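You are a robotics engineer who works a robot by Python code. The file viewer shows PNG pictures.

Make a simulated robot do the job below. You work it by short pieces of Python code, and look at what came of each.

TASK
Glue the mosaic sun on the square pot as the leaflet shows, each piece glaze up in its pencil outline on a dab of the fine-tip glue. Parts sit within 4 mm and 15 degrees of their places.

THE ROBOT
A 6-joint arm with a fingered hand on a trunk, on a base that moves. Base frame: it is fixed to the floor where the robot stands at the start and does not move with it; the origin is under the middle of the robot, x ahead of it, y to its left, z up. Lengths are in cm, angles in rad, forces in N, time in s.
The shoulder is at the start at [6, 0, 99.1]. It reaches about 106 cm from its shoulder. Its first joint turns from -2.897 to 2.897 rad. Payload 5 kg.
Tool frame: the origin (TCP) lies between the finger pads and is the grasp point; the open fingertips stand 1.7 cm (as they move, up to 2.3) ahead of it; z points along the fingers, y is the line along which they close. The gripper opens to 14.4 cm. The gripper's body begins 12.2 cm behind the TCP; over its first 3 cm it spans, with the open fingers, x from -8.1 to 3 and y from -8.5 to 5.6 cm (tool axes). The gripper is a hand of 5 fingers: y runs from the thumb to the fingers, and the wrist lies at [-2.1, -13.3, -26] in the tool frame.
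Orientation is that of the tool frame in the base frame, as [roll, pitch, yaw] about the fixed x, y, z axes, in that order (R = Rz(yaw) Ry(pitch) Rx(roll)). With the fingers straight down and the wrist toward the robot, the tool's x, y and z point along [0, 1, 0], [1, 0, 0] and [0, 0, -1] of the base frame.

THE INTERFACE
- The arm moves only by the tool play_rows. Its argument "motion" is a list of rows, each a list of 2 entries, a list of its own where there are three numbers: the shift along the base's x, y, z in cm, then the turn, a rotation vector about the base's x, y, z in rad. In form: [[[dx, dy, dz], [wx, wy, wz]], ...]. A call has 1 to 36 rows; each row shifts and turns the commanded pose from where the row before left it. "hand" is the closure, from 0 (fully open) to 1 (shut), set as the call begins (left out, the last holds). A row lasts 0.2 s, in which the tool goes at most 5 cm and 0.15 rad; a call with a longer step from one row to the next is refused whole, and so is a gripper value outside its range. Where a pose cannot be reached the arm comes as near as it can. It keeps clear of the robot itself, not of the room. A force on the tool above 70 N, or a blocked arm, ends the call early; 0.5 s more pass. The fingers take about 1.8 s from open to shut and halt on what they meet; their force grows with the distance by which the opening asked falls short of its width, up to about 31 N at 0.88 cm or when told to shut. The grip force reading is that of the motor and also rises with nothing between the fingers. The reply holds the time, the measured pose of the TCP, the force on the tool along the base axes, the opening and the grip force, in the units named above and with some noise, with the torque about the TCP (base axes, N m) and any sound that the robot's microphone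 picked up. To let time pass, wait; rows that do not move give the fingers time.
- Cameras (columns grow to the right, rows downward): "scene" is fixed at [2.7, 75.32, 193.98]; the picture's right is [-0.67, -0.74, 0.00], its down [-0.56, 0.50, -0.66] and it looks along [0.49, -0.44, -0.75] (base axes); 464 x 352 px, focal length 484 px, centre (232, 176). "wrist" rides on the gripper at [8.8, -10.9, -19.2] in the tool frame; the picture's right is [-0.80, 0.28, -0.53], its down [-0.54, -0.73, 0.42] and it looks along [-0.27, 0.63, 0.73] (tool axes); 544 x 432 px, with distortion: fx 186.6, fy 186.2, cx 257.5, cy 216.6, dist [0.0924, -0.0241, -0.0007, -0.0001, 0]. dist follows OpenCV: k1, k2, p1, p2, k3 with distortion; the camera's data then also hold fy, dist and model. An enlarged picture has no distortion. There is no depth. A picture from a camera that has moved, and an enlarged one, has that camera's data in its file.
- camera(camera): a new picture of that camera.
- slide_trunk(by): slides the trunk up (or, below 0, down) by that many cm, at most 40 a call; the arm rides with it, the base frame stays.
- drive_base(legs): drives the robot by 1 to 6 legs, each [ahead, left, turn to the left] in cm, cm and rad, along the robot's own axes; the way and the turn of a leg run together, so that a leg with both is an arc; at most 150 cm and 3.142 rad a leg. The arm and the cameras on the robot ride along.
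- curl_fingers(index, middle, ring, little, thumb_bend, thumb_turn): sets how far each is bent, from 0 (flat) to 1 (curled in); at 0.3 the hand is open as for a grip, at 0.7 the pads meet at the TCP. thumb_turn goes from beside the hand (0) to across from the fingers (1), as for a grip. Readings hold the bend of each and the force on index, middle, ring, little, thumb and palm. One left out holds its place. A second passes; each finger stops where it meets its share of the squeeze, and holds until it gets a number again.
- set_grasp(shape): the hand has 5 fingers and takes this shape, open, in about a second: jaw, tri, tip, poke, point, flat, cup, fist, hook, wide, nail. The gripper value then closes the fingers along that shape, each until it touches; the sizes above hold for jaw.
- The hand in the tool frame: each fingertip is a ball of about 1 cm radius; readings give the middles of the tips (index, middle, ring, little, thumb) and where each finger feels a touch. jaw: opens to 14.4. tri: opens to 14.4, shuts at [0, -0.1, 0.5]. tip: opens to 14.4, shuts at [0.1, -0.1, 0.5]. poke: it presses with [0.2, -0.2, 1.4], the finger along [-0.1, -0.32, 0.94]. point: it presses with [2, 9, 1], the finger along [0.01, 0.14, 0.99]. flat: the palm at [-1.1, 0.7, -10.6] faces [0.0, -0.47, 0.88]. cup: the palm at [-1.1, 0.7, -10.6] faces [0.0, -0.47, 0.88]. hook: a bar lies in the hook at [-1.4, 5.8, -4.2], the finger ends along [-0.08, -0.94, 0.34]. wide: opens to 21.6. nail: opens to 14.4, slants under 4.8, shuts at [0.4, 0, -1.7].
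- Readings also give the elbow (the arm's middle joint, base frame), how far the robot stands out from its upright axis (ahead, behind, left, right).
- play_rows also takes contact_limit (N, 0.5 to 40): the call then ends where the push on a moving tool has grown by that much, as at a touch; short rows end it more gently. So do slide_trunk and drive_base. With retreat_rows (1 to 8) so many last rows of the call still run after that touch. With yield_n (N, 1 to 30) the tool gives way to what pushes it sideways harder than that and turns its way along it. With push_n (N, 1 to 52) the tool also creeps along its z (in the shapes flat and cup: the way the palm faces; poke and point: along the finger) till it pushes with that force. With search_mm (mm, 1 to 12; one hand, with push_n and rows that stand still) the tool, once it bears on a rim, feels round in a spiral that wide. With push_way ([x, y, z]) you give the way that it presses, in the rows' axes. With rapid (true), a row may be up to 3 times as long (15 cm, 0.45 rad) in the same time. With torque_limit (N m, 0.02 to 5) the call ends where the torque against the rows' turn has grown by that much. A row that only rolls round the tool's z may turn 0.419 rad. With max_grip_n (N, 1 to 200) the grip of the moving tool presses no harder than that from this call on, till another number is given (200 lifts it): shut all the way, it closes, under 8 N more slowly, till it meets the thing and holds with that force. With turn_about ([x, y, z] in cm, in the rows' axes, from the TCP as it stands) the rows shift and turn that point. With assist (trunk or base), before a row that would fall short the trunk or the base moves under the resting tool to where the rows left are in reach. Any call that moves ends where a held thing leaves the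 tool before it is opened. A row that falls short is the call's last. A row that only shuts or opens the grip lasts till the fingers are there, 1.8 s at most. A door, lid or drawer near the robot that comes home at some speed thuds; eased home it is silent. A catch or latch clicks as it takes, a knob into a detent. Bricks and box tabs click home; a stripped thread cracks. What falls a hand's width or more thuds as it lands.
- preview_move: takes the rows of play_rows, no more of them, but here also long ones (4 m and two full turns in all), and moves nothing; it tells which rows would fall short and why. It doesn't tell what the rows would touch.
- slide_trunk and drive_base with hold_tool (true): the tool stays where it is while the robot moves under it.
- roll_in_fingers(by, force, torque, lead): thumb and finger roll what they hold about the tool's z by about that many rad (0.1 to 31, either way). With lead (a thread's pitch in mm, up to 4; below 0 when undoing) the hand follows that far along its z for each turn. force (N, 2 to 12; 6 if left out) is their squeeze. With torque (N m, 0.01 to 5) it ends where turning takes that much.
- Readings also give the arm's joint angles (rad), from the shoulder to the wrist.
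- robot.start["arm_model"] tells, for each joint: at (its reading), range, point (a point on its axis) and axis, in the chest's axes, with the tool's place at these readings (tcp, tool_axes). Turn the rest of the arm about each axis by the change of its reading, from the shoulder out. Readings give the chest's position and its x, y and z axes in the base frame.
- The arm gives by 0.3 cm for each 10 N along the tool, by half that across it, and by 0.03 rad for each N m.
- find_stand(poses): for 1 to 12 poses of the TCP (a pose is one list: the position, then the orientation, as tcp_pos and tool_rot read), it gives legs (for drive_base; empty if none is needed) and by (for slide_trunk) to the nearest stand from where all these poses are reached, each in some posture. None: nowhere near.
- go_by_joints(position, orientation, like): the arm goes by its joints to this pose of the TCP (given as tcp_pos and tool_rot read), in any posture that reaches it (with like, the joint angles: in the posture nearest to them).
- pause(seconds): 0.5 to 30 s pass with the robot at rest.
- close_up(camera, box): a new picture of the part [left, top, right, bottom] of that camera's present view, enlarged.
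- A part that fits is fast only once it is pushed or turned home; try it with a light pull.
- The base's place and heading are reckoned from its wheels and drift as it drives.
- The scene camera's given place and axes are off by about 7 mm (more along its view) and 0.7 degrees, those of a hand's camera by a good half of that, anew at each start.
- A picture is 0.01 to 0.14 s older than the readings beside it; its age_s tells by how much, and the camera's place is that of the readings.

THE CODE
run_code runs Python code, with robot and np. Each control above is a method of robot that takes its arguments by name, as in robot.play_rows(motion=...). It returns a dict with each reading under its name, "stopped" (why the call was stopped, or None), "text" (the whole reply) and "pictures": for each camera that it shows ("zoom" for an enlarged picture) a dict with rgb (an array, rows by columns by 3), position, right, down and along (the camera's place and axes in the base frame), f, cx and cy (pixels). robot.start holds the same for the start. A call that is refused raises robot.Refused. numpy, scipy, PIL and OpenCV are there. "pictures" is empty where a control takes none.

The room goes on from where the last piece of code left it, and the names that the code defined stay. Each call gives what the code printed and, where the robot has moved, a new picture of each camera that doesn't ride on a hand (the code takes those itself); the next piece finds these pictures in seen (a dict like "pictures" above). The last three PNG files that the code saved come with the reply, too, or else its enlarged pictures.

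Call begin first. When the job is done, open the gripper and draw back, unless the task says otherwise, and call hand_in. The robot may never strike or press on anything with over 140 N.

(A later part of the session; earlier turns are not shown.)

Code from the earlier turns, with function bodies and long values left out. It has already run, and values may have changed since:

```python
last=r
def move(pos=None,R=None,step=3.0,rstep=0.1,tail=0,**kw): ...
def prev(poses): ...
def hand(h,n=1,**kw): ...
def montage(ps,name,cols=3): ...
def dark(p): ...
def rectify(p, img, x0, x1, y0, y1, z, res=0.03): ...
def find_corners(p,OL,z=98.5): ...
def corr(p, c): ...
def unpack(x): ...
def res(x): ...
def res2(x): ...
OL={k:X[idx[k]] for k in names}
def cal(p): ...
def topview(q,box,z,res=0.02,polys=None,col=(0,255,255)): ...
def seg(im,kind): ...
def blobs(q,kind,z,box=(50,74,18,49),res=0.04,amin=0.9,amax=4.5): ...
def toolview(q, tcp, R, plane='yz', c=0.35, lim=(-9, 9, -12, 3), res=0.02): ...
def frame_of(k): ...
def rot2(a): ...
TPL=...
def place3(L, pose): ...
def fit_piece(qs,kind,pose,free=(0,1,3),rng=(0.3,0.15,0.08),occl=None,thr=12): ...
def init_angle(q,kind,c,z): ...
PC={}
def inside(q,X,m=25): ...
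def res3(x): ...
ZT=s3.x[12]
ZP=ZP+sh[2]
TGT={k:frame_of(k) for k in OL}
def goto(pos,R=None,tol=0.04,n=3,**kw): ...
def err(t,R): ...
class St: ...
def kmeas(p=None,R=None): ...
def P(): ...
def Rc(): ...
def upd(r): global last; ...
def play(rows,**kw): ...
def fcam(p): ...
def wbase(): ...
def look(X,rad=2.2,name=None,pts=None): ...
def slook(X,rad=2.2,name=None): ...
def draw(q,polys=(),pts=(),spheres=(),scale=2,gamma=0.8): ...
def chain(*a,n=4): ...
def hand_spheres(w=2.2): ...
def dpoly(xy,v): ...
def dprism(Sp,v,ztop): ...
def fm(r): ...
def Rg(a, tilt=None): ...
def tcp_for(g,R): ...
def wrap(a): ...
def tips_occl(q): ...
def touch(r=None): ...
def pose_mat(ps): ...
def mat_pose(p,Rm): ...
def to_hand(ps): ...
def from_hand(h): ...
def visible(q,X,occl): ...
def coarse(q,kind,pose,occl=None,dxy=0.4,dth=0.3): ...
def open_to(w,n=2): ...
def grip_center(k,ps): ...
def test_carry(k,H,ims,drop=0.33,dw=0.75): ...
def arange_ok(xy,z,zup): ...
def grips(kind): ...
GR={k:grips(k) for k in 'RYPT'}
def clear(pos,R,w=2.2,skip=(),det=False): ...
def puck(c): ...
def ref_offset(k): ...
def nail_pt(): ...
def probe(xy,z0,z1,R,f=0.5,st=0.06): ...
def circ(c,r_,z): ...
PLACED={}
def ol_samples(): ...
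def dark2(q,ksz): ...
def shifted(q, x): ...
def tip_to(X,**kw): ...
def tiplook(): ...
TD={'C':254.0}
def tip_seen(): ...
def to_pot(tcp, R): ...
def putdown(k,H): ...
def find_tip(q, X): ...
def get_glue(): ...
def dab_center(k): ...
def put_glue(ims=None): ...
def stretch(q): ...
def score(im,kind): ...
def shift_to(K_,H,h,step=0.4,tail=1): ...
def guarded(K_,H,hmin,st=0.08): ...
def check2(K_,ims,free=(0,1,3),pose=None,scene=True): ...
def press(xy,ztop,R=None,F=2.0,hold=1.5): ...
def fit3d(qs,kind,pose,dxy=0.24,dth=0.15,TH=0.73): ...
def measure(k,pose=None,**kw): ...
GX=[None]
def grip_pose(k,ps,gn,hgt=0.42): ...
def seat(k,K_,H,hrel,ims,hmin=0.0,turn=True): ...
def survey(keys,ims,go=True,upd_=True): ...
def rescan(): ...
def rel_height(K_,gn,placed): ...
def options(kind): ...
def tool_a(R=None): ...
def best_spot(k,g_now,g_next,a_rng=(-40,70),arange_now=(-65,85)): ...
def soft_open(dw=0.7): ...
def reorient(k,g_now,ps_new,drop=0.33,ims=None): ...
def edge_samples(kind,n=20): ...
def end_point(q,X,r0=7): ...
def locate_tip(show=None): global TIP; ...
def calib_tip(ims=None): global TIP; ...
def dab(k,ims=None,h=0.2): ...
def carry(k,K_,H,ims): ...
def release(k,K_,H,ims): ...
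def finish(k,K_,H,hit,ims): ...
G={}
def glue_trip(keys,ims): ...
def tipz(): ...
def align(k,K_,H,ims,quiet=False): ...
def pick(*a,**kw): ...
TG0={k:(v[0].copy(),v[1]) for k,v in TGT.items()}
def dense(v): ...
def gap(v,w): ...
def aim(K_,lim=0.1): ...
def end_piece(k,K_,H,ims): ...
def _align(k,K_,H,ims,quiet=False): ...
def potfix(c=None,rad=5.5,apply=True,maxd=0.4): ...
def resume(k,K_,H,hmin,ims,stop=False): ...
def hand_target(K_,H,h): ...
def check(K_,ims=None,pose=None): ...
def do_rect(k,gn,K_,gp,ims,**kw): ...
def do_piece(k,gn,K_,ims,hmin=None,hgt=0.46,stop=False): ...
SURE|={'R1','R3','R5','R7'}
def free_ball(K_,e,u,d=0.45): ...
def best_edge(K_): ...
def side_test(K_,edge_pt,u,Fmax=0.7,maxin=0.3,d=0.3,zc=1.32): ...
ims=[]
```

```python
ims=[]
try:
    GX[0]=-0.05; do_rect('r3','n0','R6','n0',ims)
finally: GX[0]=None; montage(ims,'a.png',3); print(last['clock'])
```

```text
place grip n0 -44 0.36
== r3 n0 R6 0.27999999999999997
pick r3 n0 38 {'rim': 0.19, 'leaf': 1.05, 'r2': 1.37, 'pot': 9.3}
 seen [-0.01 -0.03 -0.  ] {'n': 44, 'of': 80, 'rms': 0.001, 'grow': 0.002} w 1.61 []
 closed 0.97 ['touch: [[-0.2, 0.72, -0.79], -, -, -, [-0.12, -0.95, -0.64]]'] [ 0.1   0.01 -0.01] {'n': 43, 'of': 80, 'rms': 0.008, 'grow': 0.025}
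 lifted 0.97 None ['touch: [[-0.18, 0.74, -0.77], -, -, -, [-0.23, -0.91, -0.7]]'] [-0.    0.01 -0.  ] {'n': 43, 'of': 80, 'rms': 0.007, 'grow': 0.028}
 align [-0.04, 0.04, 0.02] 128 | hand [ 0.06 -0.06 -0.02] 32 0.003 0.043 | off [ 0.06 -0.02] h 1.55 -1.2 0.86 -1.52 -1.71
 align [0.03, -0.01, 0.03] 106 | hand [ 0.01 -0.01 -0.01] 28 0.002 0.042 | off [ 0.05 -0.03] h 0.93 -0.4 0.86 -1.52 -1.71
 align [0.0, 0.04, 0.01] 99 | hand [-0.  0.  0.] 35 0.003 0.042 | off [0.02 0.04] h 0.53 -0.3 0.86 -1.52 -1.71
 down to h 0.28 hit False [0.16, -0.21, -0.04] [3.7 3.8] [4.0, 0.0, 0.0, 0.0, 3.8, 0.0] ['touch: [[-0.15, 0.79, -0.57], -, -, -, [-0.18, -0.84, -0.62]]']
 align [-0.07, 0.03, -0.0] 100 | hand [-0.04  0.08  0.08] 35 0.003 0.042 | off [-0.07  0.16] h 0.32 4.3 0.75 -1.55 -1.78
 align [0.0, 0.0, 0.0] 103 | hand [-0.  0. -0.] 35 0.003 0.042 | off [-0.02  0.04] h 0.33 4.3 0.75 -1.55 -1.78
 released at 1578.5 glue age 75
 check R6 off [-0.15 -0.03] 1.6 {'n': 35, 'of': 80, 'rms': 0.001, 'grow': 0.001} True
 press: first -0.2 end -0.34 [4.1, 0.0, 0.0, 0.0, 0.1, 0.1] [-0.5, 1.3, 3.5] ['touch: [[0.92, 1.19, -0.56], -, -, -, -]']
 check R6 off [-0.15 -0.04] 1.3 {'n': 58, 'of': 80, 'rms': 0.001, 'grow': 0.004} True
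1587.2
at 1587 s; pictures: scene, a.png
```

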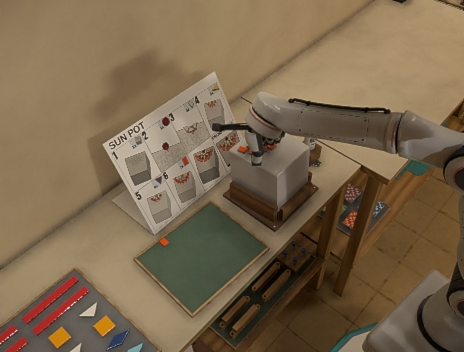

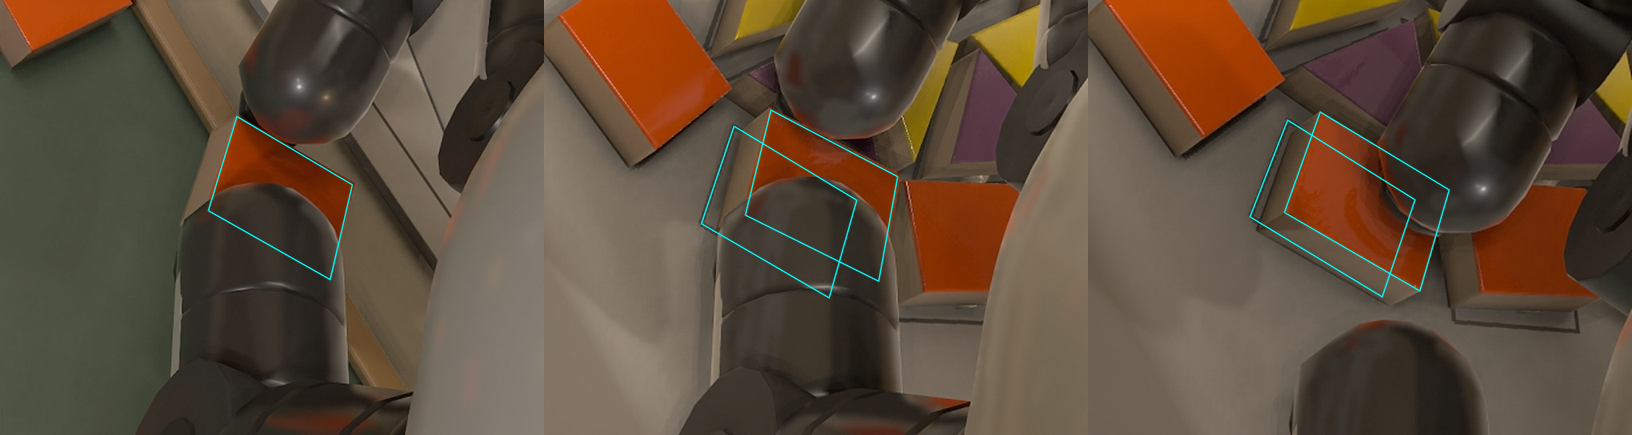

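```python
move([P()[0],P()[1],104.0],step=2.5)
GX[0]=-0.05
try:
    t,R,w=grip_pose('r2',PC['r2'],'n0',0.46); print(t,np.degrees(tool_a(R)))
    a=np.array([67,t[1],92]); b=t+[0,0,2.2]
    for s in np.linspace(0,1,6): print((a+(b-a)*s).round(1),clear(a+(b-a)*s,R,2.2,skip=['r2']))
    print(clear(t,R,1.6,skip=['r2']))
    # way from (66,27,104.5) Rg(0) to a with R
    for s in np.linspace(0,1,6):
        p=np.array([66,27,104.5])*(1-s)+a*s; print(p.round(1),clear(p,Rg(tool_a(R)*s),2.2,skip=['r2']))
    # way back
    a2=t+[0,0,6.4]; 
    for s in np.linspace(0,1,6):
        p=a2*(1-s)+np.array([63,27,104.])*s; print('back',p.round(1),clear(p,Rg(tool_a(R)*(1-s)+0.6*s),1.6,skip=['r2']))
    print(prev([(np.array([66,27,104.5]),Rg(0)),(a,R),(b,R),(t,R)]))
finally: GX[0]=None
```

```text
[72.23873343 38.82031952 80.52324575] 90.33616194730993
[67.  38.8 92. ] {'leaf': 10.85, 'rim': 12.86, 'pot': 16.51, 'cradle': 19.64}
[68.  38.8 90.1] {'leaf': 9.03, 'rim': 11.1, 'pot': 14.95, 'cradle': 18.92}
[69.1 38.8 88.3] {'leaf': 7.22, 'rim': 9.05, 'pot': 13.37, 'cradle': 18.28}
[70.1 38.8 86.4] {'leaf': 5.4, 'rim': 6.92, 'pot': 11.83, 'cradle': 17.65}
[71.2 38.8 84.6] {'leaf': 3.59, 'rim': 4.8, 'pot': 10.43, 'cradle': 17.09}
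[72.2 38.8 82.7] {'leaf': 1.78, 'rim': 2.67, 'pot': 9.2, 'cradle': 16.72}
{'leaf': 0.7, 'rim': 1.15, 'pot': 7.81, 'cradle': 15.1}
[ 66.   27.  104.5] {'pot': 13.66, 'leaf': 18.93, 'cradle': 21.79, 'rim': 24.9}
[ 66.2  29.4 102. ] {'pot': 13.84, 'leaf': 17.17, 'cradle': 21.46, 'rim': 22.42}
[66.4 31.7 99.5] {'pot': 14.89, 'leaf': 15.62, 'rim': 19.99, 'cradle': 20.35}
[66.6 34.1 97. ] {'leaf': 13.38, 'pot': 17.13, 'rim': 17.65, 'cradle': 19.44}
[66.8 36.5 94.5] {'leaf': 11.76, 'rim': 15.41, 'pot': 17.27, 'cradle': 19.14}
[67.  38.8 92. ] {'leaf': 10.85, 'rim': 12.86, 'pot': 16.51, 'cradle': 19.64}
back [72.2 38.8 86.9] {'leaf': 3.83, 'rim': 6.67, 'pot': 12.15, 'cradle': 17.8}
back [70.4 36.5 90.3] {'leaf': 6.79, 'rim': 10.39, 'pot': 13.5, 'cradle': 16.92}
back [68.5 34.1 93.8] {'leaf': 10.07, 'rim': 14.13, 'pot': 14.93, 'cradle': 16.88}
back [66.7 31.7 97.2] {'leaf': 13.59, 'pot': 14.85, 'cradle': 17.71, 'rim': 17.9}
back [ 64.8  29.4 100.6] {'pot': 14.09, 'leaf': 17.36, 'cradle': 19.25, 'rim': 21.69}
back [ 63.  27. 104.] {'pot': 14.33, 'cradle': 21.33, 'leaf': 22.07, 'rim': 24.54}
every row is in reach
at 1588 s; pictures: scene
```

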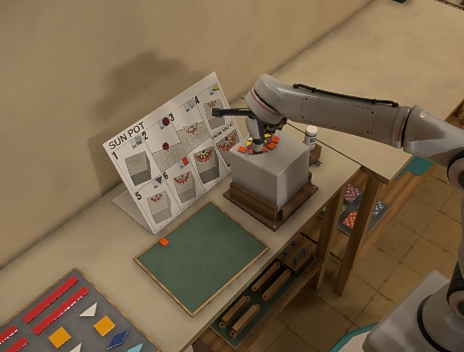

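```python
ims=[]
try:
    GX[0]=-0.05
    reorient('r2','n0',np.array([64.5,35.5,ZT,0.75,0,0]),ims=ims)
finally:
    GX[0]=None; ims.append(draw(slook([67,36,81],12),scale=1)); montage(ims,'a.png',3); print(last['clock'],PC)
```

```text
pick r2 n0 92 {'leaf': 0.68, 'rim': 1.14, 'pot': 7.79, 'cradle': 15.07}
 seen [0.05 0.03 0.  ] {'n': 47, 'of': 80, 'rms': 0.001, 'grow': 0.016} w 1.65 []
 closed 0.87 ['touch: [[-0.01, 0.72, -0.8], -, -, -, [-0.08, -0.92, -0.67]]'] [-0.06  0.05 -0.01] {'n': 36, 'of': 80, 'rms': 0.001, 'grow': 0.009}
 lifted 0.88 None ['touch: [[-0.12, 0.78, -0.68], -, -, -, [-0.21, -0.8, -0.69]]'] [-0.1  -0.12 -0.01] {'n': 27, 'of': 80, 'rms': 0.004, 'grow': -0.0}
 landed (tool axes) [-0.31 -0.04] 6.1 {'n': 49, 'of': 80, 'rms': 0.001, 'grow': 0.009}
1606.7 {'r2': array([64.73121196, 35.31153327, 81.34766867,  0.86662059,  0.        ,  0.        ])}
at 1607 s; pictures: scene, a.png
```

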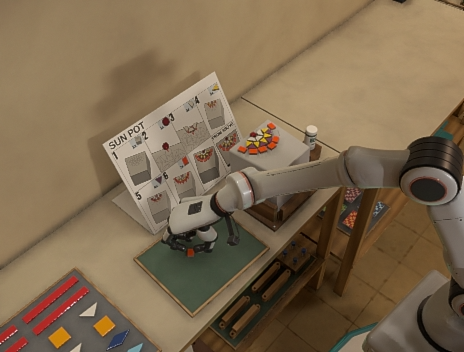

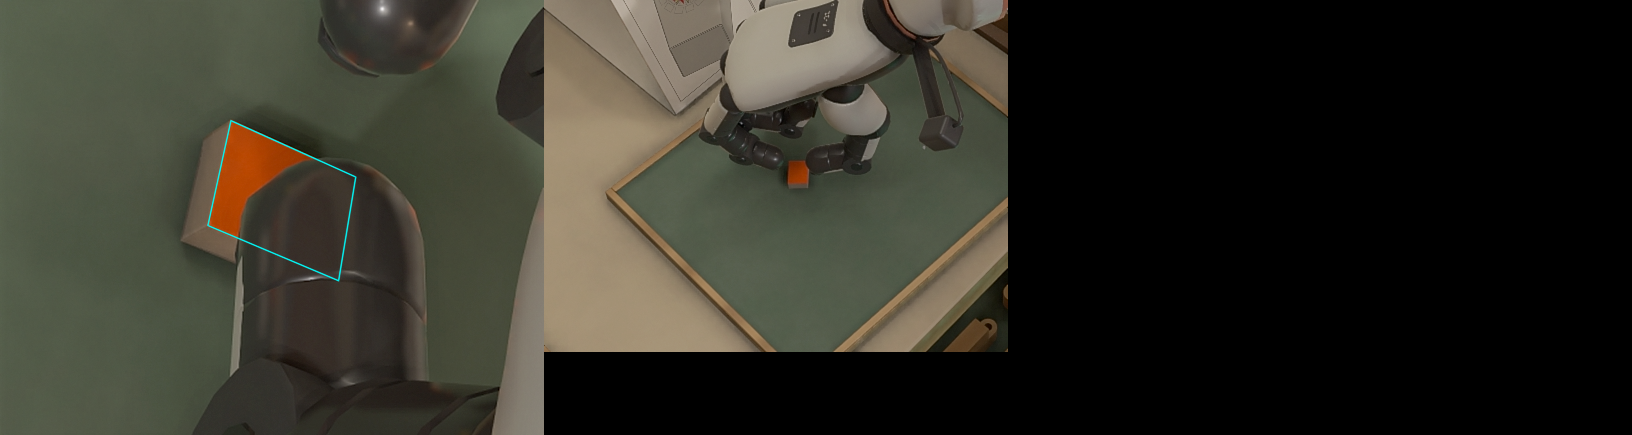

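```python
ims=[]
try:
    glue_trip(['R2'],ims); GX[0]=-0.05; do_rect('r2','n0','R2','n0',ims,stop=True)
finally:
    GX[0]=None
    try: ims.append(draw(slook(np.r_[TG0['R2'][0],ZP+0.7],2.5),[place3(TPL['R'],from_hand(G['H'])),OL['R2']],scale=1))
    except Exception as e: print(e)
    montage(ims,'a.png',3); print(last['clock'])
```

```text
bottle 2.7 [2.4, 2.1, 0.1, 0.1, 4.2, 0.0] ['touch: [[0.79, 1.37, 0.69], [-0.88, 1.44, 0.62], -, -, [0.0, -2.0, 0.36]]']
 weight [-0.31, -0.06, -0.21] 2.69
 tip [0.01 0.4  7.97] scene
 dab R2 [array([ 0.16, -0.08]), array([-0.09, -0.05]), array([-0.07,  0.08])] [0.05 0.02 0.25] 1630.6
 seat [ 68.63 -16.25  89.73] None [0.92, 0.45, -0.19] [1.7, 0.4, 0.1]
place grip n0 58 0.32
== r2 n0 R2 0.24
pick r2 n0 50 {'rim': 4.82, 'leaf': 6.93, 'pot': 9.75, 'cradle': 14.24}
 seen [-0.04 -0.05 -0.01] {'n': 48, 'of': 80, 'rms': 0.001, 'grow': 0.009} w 1.86 []
 closed 0.88 ['touch: [[-0.24, 0.81, -0.71], -, -, -, [-0.38, -0.85, -0.67]]'] [ 0.11  0.08 -0.02] {'n': 35, 'of': 80, 'rms': 0.001, 'grow': 0.011}
 lifted 0.87 None ['touch: [[-0.23, 0.79, -0.79], -, -, -, [-0.27, -0.77, -0.7]]'] [-0.  0.  0.] {'n': 35, 'of': 80, 'rms': 0.001, 'grow': 0.016}
 align [-0.07, 0.08, 0.0] 144 | hand [-0.13 -0.01 -0.03] 33 0.002 0.044 | off [-0.18  0.11] h 1.7 -1.9 0.88 -1.52 -1.9
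 align [-0.02, -0.09, 0.04] 152 | hand [ 0.    0.02 -0.  ] 31 0.002 0.035 | off [-0.03 -0.08] h 0.89 -0.2 0.88 -1.52 -1.9
 align [-0.02, 0.02, 0.01] 156 | hand [ 0.   -0.    0.01] 31 0.003 0.041 | off [-0.02  0.  ] h 0.47 0.5 0.88 -1.49 -1.9
 down to h 0.24 hit True [0.2, -0.01, 0.56] [3.7 3.8] [4.6, 0.1, 0.1, 0.0, 3.8, 0.1] ['touch: [[0.01, 0.79, -0.74], -, -, -, [-0.24, -0.8, -0.76]]']
 align [-0.0, 0.07, 0.04] 147 | hand [ 0.   -0.02  0.  ] 42 0.004 0.045 | off [-0.    0.08] h 0.26 0.7 0.89 -1.61 -1.73
 align [0.03, -0.08, -0.04] 154 | hand [-0.   -0.01  0.02] 43 0.006 0.046 | off [ 0.04 -0.02] h 0.35 1.6 0.89 -1.61 -1.73
1666.8
at 1667 s; pictures: scene, a.png
```

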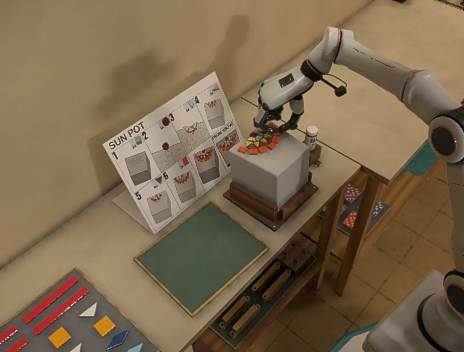

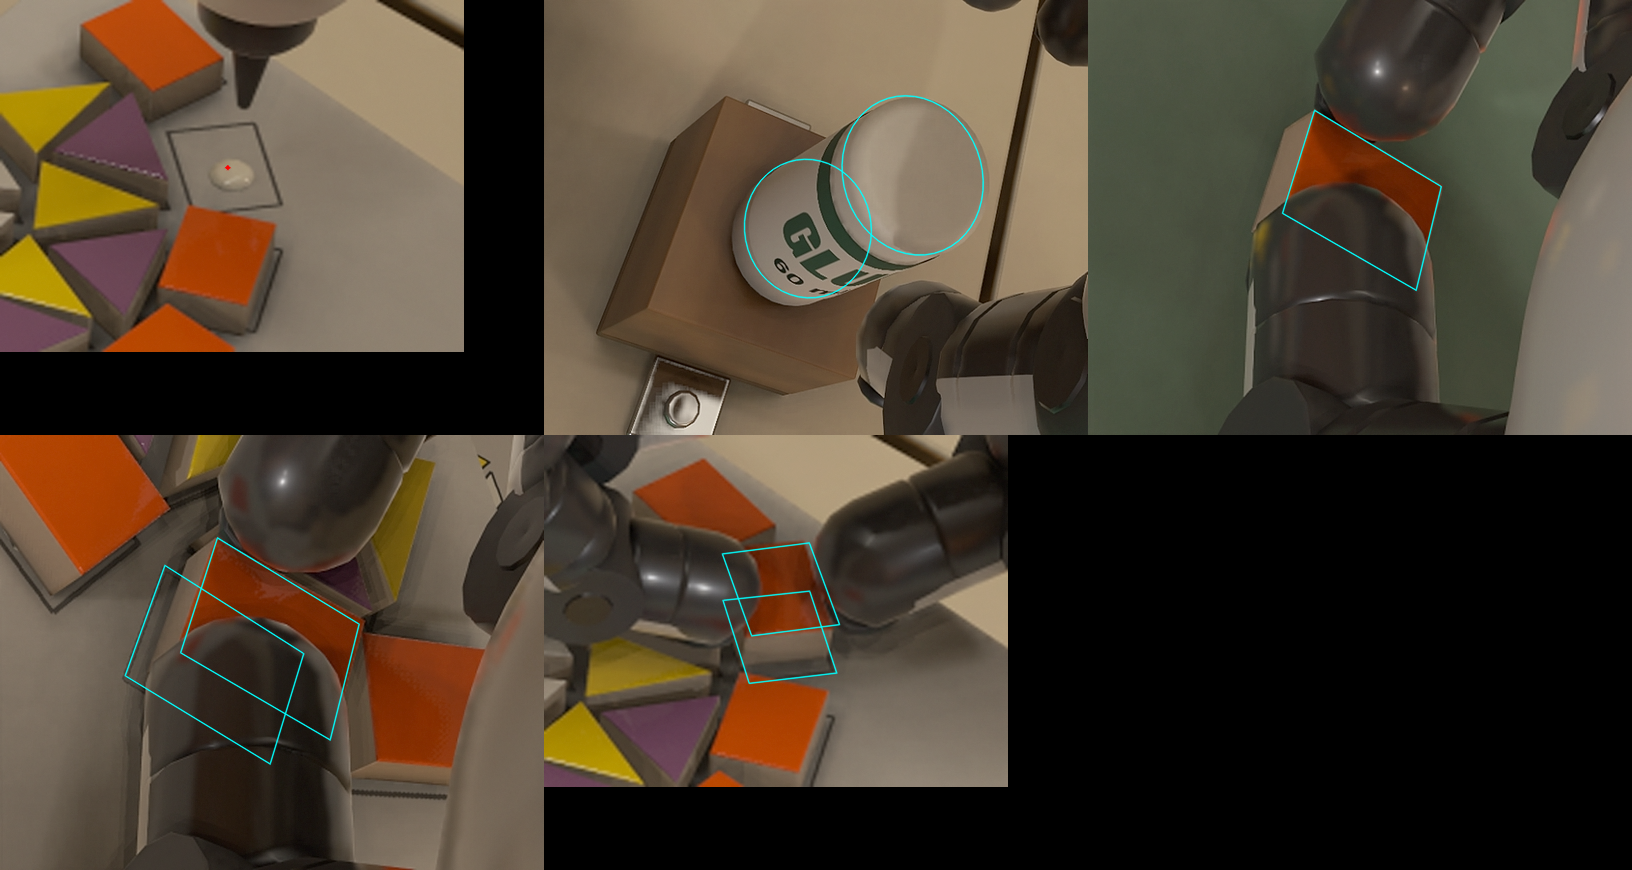

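```python
ims=[]
try:
    end_piece('r2','R2',G['H'],ims); SURE.add('R2')
finally:
    ims.append(draw(slook(np.r_[TG0['R2'][0],ZP+0.7],2.5),scale=1))
    montage(ims,'a.png',3); print(last['clock'])
```

```text
released at 1669.0 glue age 38
 check R2 off [ 0.19 -0.02] 1.3 {'n': 41, 'of': 80, 'rms': 0.003, 'grow': 0.002} True
 press: first -0.2 end -0.27 [2.7, 0.0, 0.0, 0.1, 0.0, 0.1] [0.1, -0.1, 2.9] ['touch: [[0.93, 1.17, -0.61], -, -, -, -]']
 check R2 off [ 0.19 -0.02] 1.1 {'n': 57, 'of': 80, 'rms': 0.001, 'grow': 0.005} True
1677.3
at 1677 s; pictures: scene, a.png
```

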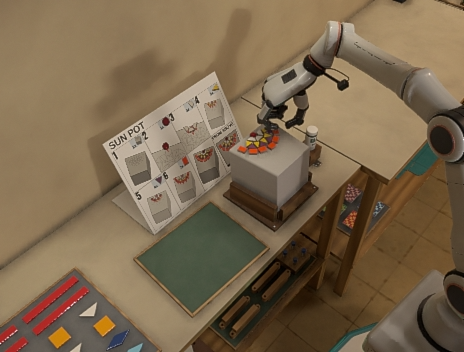

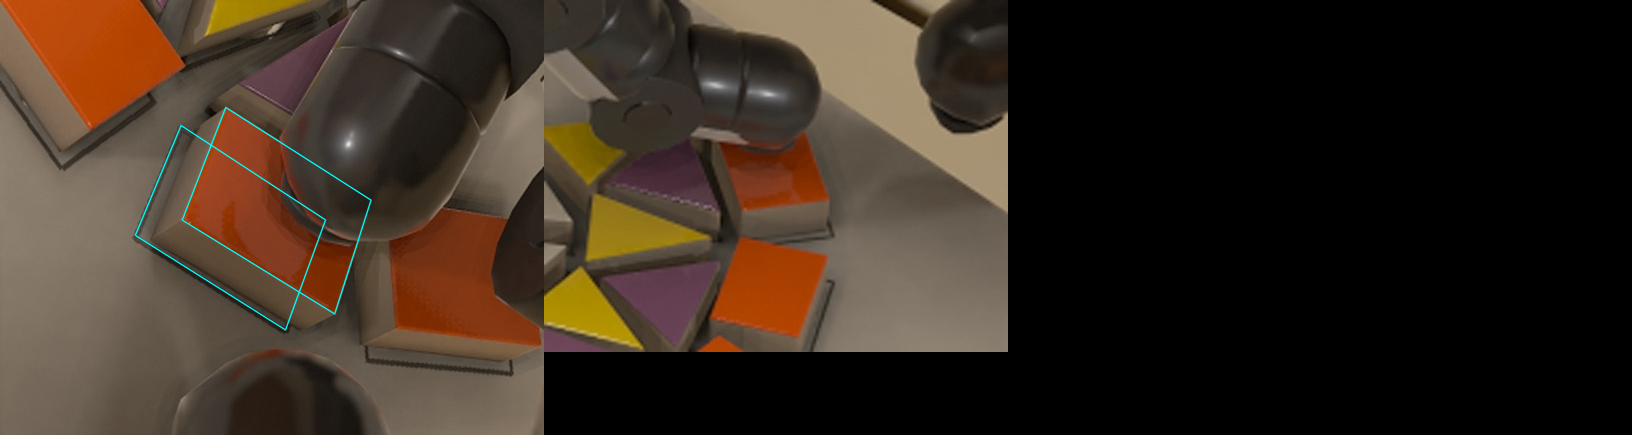

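```python
for k in TG0: TGT[k]=TG0[k]
ims=[]
survey(list(PLACED),ims,upd_=False)
montage(ims,'a.png',2); print(last['clock'])
```

```text
{'x': [-0.05, 0.01, -0.02], 'r': [0.006, -0.004, -0.0], 'n': 457, 'of': 458, 'rms': 0.004, 'good': True}
T1 wrist [0.09 0.07] 5.2 {'n': 70, 'rms': 0.0, 'grow': 1.84} scene [0.15 0.12] 5.2 {'n': 84, 'rms': 0.0, 'grow': 1.1}
T3 wrist [ 0.01 -0.01] 0.6 {'n': 84, 'rms': 0.0, 'grow': 1.74} scene [ 0.09 -0.01] 0.6 {'n': 70, 'rms': 0.0, 'grow': 1.98}
T2 wrist [-0.06  0.14] 2.3 {'n': 70, 'rms': 0.0, 'grow': 2.06} scene [0.03 0.18] 1.7 {'n': 84, 'rms': 0.0, 'grow': 1.93}
Y3 wrist [ 0.03 -0.02] -0.7 {'n': 60, 'of': 60, 'rms': 0.001, 'grow': -0.004} scene [0.12 0.01] -0.8 {'n': 60, 'of': 60, 'rms': 0.003, 'grow': -0.014}
Y2 wrist [-0.07  0.06] -1.1 {'n': 60, 'of': 60, 'rms': 0.0, 'grow': -0.003} scene [0.02 0.1 ] -1.1 {'n': 60, 'of': 60, 'rms': 0.002, 'grow': -0.002}
Y1 wrist [-0.09  0.12] 0.2 {'n': 60, 'of': 60, 'rms': 0.001, 'grow': -0.004} scene [-0.01  0.17] 0.3 {'n': 60, 'of': 60, 'rms': 0.002, 'grow': -0.005}
Y4 wrist [-0.11  0.04] 1.1 {'n': 60, 'of': 60, 'rms': 0.001, 'grow': -0.005} scene [-0.02  0.07] 1.1 {'n': 60, 'of': 60, 'rms': 0.002, 'grow': -0.004}
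Y5 wrist [-0.13  0.01] 1.0 {'n': 60, 'of': 60, 'rms': 0.001, 'grow': -0.009} scene [-0.05  0.03] 1.2 {'n': 60, 'of': 60, 'rms': 0.001, 'grow': -0.004}
P2 wrist [-0.19  0.13] 1.9 {'n': 60, 'of': 60, 'rms': 0.001, 'grow': -0.005} scene [-0.09  0.16] 1.9 {'n': 60, 'of': 60, 'rms': 0.002, 'grow': -0.002}
P3 wrist [ 0.07 -0.27] -0.3 {'n': 55, 'of': 60, 'rms': 0.001, 'grow': -0.005} scene [ 0.16 -0.24] -0.3 {'n': 54, 'of': 60, 'rms': 0.002, 'grow': -0.002}
P4 wrist [-0.15  0.1 ] -0.3 {'n': 60, 'of': 60, 'rms': 0.001, 'grow': -0.003} scene [-0.07  0.13] -0.2 {'n': 60, 'of': 60, 'rms': 0.002, 'grow': -0.002}
P1 wrist [0.01 0.04] 0.1 {'n': 60, 'of': 60, 'rms': 0.001, 'grow': -0.005} scene [0.09 0.08] 0.1 {'n': 60, 'of': 60, 'rms': 0.002, 'grow': -0.004}
R1 wrist [-0.05  0.13] -1.3 {'n': 80, 'of': 80, 'rms': 0.003, 'grow': 0.001} scene [0.02 0.19] -1.3 {'n': 80, 'of': 80, 'rms': 0.001, 'grow': -0.0}
R7 wrist [0.01 0.09] -0.8 {'n': 80, 'of': 80, 'rms': 0.003, 'grow': 0.0} scene [0.09 0.1 ] -0.8 {'n': 80, 'of': 80, 'rms': 0.002, 'grow': 0.001}
R3 wrist [0.02 0.16] -1.1 {'n': 80, 'of': 80, 'rms': 0.001, 'grow': -0.0} scene [0.12 0.2 ] -1.1 {'n': 80, 'of': 80, 'rms': 0.003, 'grow': 0.001}
R5 wrist [ 0.23 -0.02] 2.4 {'n': 80, 'of': 80, 'rms': 0.001, 'grow': 0.002} scene [0.33 0.01] 2.4 {'n': 80, 'of': 80, 'rms': 0.003, 'grow': 0.002}
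R4 wrist [-0.16 -0.04] -3.3 {'n': 80, 'of': 80, 'rms': 0.0, 'grow': 0.001} scene [-0.07 -0.01] -3.3 {'n': 80, 'of': 80, 'rms': 0.001, 'grow': 0.002}
R6 wrist [-0.16 -0.05] 1.6 {'n': 80, 'of': 80, 'rms': 0.001, 'grow': 0.002} scene [-0.06 -0.03] 1.6 {'n': 80, 'of': 80, 'rms': 0.002, 'grow': 0.004}
R2 wrist [ 0.18 -0.04] 0.9 {'n': 80, 'of': 80, 'rms': 0.002, 'grow': 0.002} scene [0.27 0.01] 1.0 {'n': 80, 'of': 80, 'rms': 0.003, 'grow': 0.0}
1680.9
at 1681 s; pictures: scene, a.png
```

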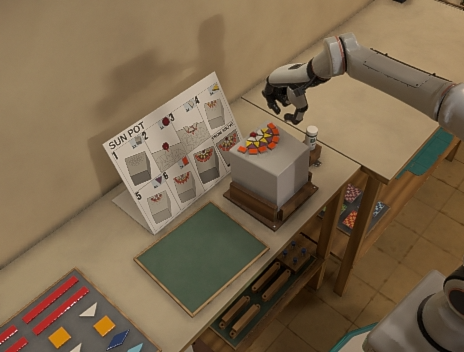

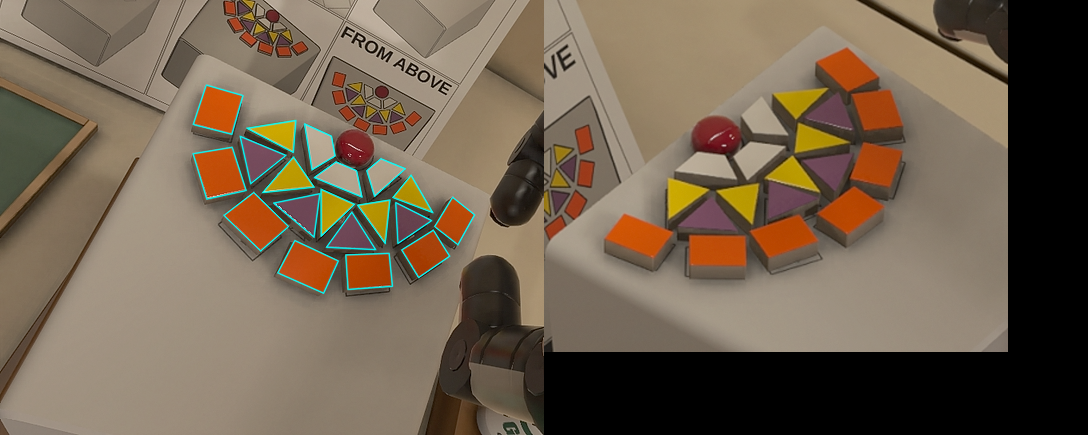

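```python
from PIL import Image
a=robot.close_up(camera='scene',box=[100,65,250,240])['pictures']['zoom']['rgb']
b=robot.close_up(camera='scene',box=[105,115,185,195])['pictures']['zoom']['rgb']
c=robot.close_up(camera='scene',box=[160,75,240,155])['pictures']['zoom']['rgb']
d=robot.close_up(camera='scene',box=[130,160,210,240])['pictures']['zoom']['rgb']
e=robot.close_up(camera='scene',box=[175,120,255,200])['pictures']['zoom']['rgb']
def up(x,s=1.6): return np.array(Image.fromarray(x).resize((int(x.shape[1]*s),int(x.shape[0]*s)),Image.LANCZOS))
montage([up(b),up(c),up(d),up(e)],'a.png',2)
s0=robot.start['pictures']['scene']['rgb']; s1=robot.camera(camera='scene')['pictures']['scene']['rgb']
df=np.clip(np.abs(s0.astype(int)-s1.astype(int))*3,0,255).astype(np.uint8)
montage([up(s0,1.3),up(s1,1.3),up(df,1.3)],'b.png',3)
```

```text
at 1681 s; pictures: a.png, b.png
```

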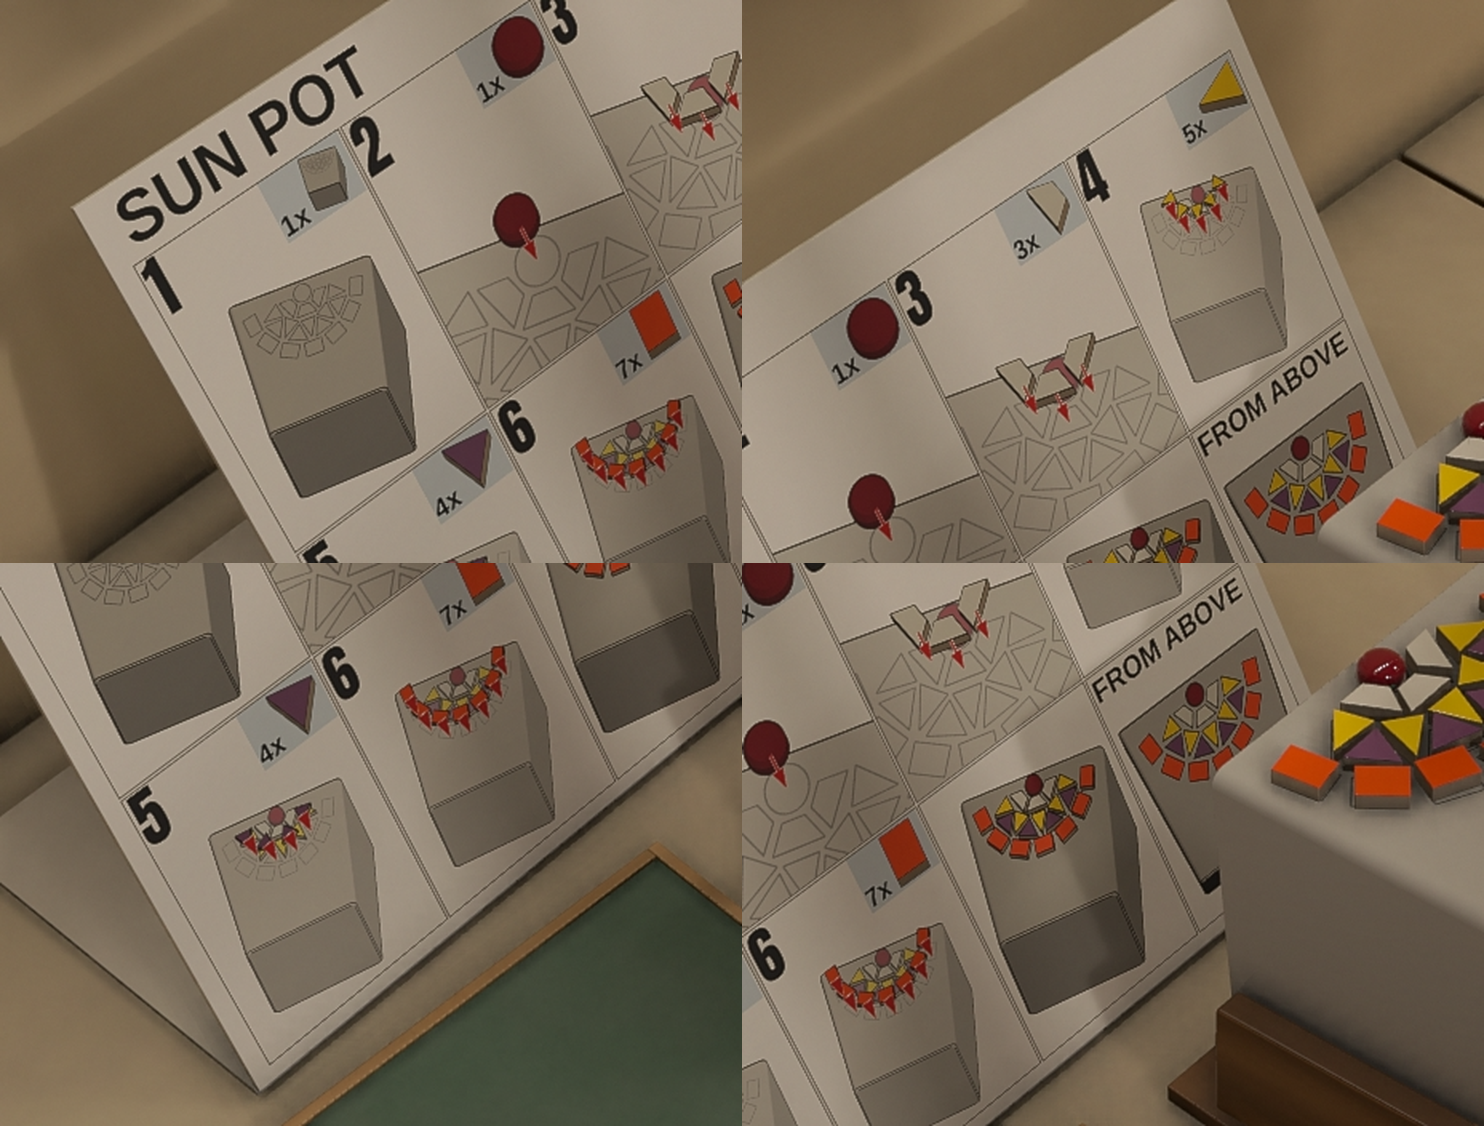

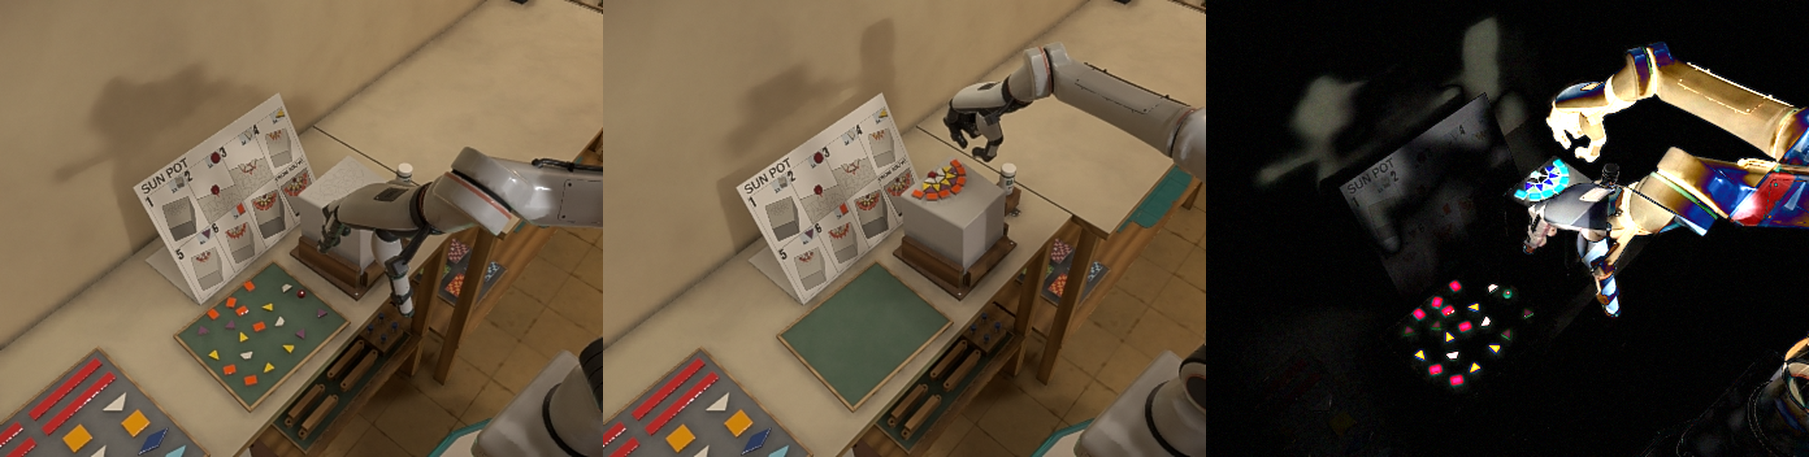

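```python
for i in range(3): upd(robot.pause(seconds=30))
for k in ['T1','R6','R4','R2']: print(k,best_edge(k))
print({k:round(v) for k,v in TD.items()}, last['clock'])
```

```text
T1 (np.float64(1.3205688563307898), array([73.97909728,  1.8024656 ]), array([-0.98191765, -0.18930855]))
R6 (np.float64(2.2785640529371682), array([68.20185243,  9.06337679]), array([ 0.73293853, -0.68029487]))
R4 (np.float64(2.413232513640509), array([66.24118823,  3.05058159]), array([0.99834642, 0.0574842 ]))
R2 (np.float64(2.112191049050781), array([70.09266822, -2.33766597]), array([0.51916166, 0.85467606]))
{'C': 254, 'T1': 370, 'T3': 374, 'T2': 489, 'Y3': 687, 'Y2': 691, 'Y1': 801, 'Y4': 805, 'Y5': 903, 'P2': 977, 'P3': 980, 'P4': 1084, 'P1': 1088, 'R1': 1192, 'R7': 1198, 'R3': 1305, 'R5': 1309, 'R4': 1499, 'R6': 1504, 'R2': 1631} 1770.9
at 1771 s; pictures: scene
```

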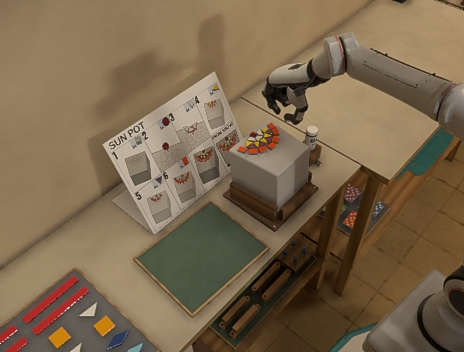

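```python
upd(robot.set_grasp(shape='poke')); hand(1.0,3,max_grip_n=4)
print(last['fingertips'][0],last['width'])
ims=[]
m,e,u=best_edge('R6'); side_test('R6',e,u,maxin=0.3)
move([P()[0],P()[1],103.5],step=1.5)
m,e,u=best_edge('T1'); side_test('T1',e,u,maxin=0.42)
survey(['T1','T2','T3','Y1','R6','P4'],ims,upd_=False)
montage(ims,'a.png',2); print(last['clock'])
```

```text
[0.31, 0.08, 0.5] 0.02
R6 [(-0.06, 0.0), (-0.01, 0.3), (0.03, 0.5), (0.07, 1.5)] along 1.28 up 0.77 1.6 ['touch: [[-0.41, 0.4, 1.19], -, -, -, -]'] [0.32, -0.02, 0.35]
T1 [(0.0, 0.0), (0.03, 0.1), (0.07, 0.1), (0.12, 1.0)] along 0.87 up 1.02 0.6 ['touch: [[0.2, -0.48, 1.12], -, -, -, -]'] [0.32, -0.02, 0.53]
{'x': [-0.14, -0.15, -0.04], 'r': [0.001, -0.001, 0.0], 'n': 415, 'of': 415, 'rms': 0.004, 'good': True}
T1 wrist [0.09 0.08] 5.2 {'n': 70, 'rms': 0.0, 'grow': 1.76} scene [0.16 0.12] 5.2 {'n': 84, 'rms': 0.0, 'grow': 1.09}
T2 wrist [-0.06  0.14] 2.3 {'n': 70, 'rms': 0.0, 'grow': 2.02} scene [0.03 0.18] 1.7 {'n': 84, 'rms': 0.0, 'grow': 1.91}
T3 wrist [ 0.02 -0.02] 0.6 {'n': 84, 'rms': 0.0, 'grow': 1.73} scene [ 0.1  -0.01] 0.6 {'n': 70, 'rms': 0.0, 'grow': 1.99}
Y1 wrist [-0.09  0.12] 0.2 {'n': 60, 'of': 60, 'rms': 0.001, 'grow': -0.004} scene [-0.01  0.17] 0.2 {'n': 60, 'of': 60, 'rms': 0.002, 'grow': -0.005}
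R6 wrist [-0.16 -0.05] 1.6 {'n': 80, 'of': 80, 'rms': 0.002, 'grow': 0.003} scene [-0.06 -0.03] 1.6 {'n': 80, 'of': 80, 'rms': 0.003, 'grow': 0.003}
P4 wrist [-0.15  0.1 ] -0.2 {'n': 60, 'of': 60, 'rms': 0.001, 'grow': -0.002} scene [-0.06  0.13] -0.2 {'n': 60, 'of': 60, 'rms': 0.002, 'grow': -0.002}
1799.1
at 1799 s; pictures: scene, a.png
```

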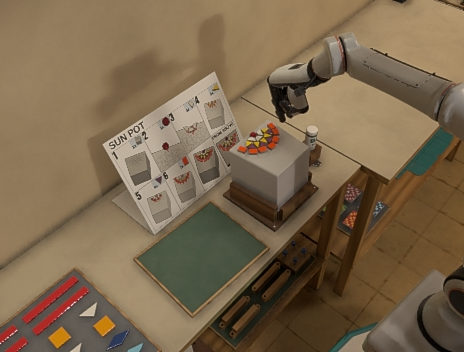

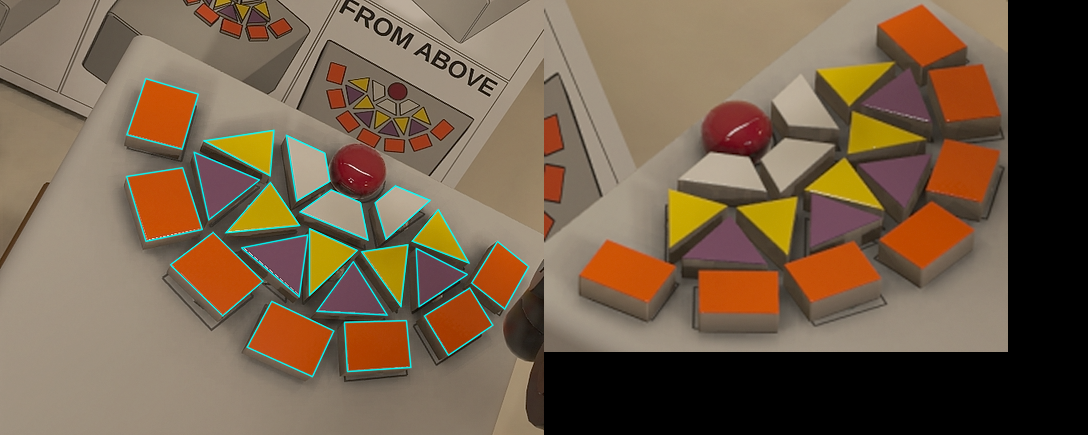

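```python
move([66,-4,112],Rg(0,0),step=2.5)
print(prev([(np.array([55,-15,118.]),Rg(0,0))]))
move([55,-15,118],Rg(0,0),step=3,tail=1)
upd(robot.set_grasp(shape='jaw')); hand(0.0,4)
for i in range(3): upd(robot.pause(seconds=30))
print(last['tcp_pos'],last['width'],last['finger forces'],last['clock'])
ims=[draw(slook([70.5,4,99],7),scale=1),draw(slook([68.9,-16.2,88],8),scale=1),draw(look([68.9,-16.2,88],6),scale=1)]
montage(ims,'a.png',3)
```

```text
every row is in reach
[55.08, -14.66, 118.21] 13.73 [0.0, 0.0, 0.1, 0.1, 0.1, 0.1] 1894.4
at 1895 s; pictures: scene, a.png
```

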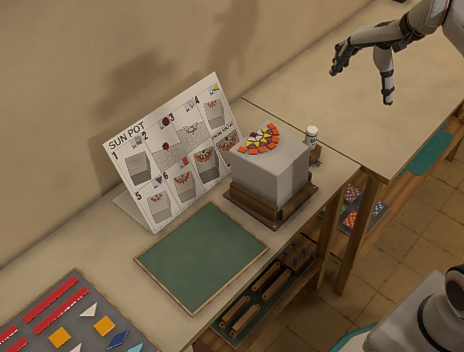

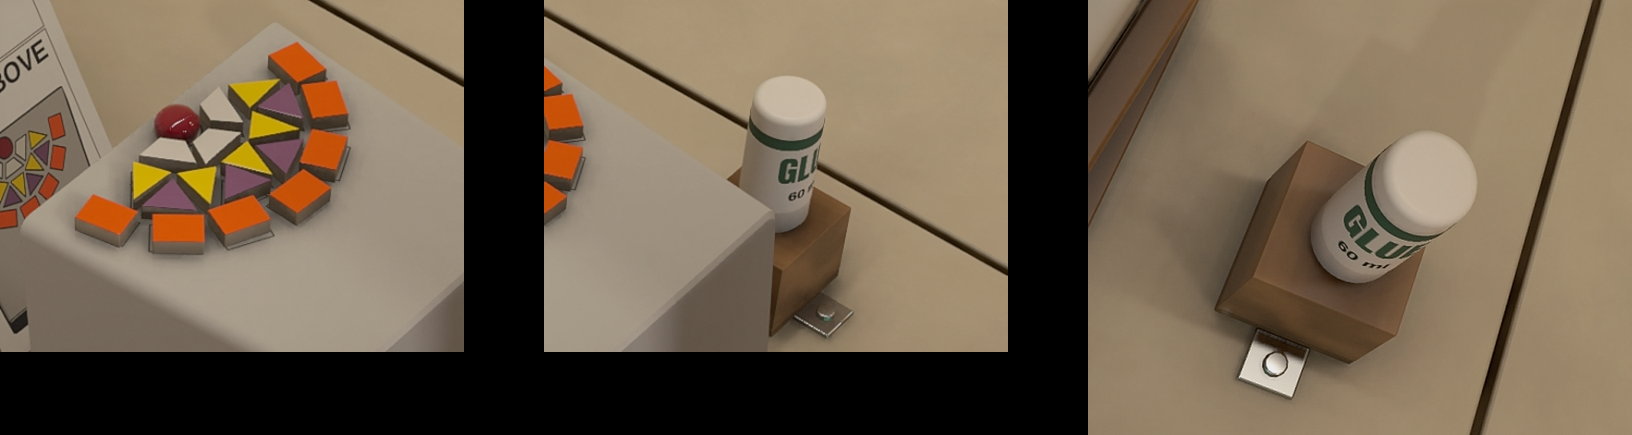

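Request:
hand_in()

```text
Handed in.
```

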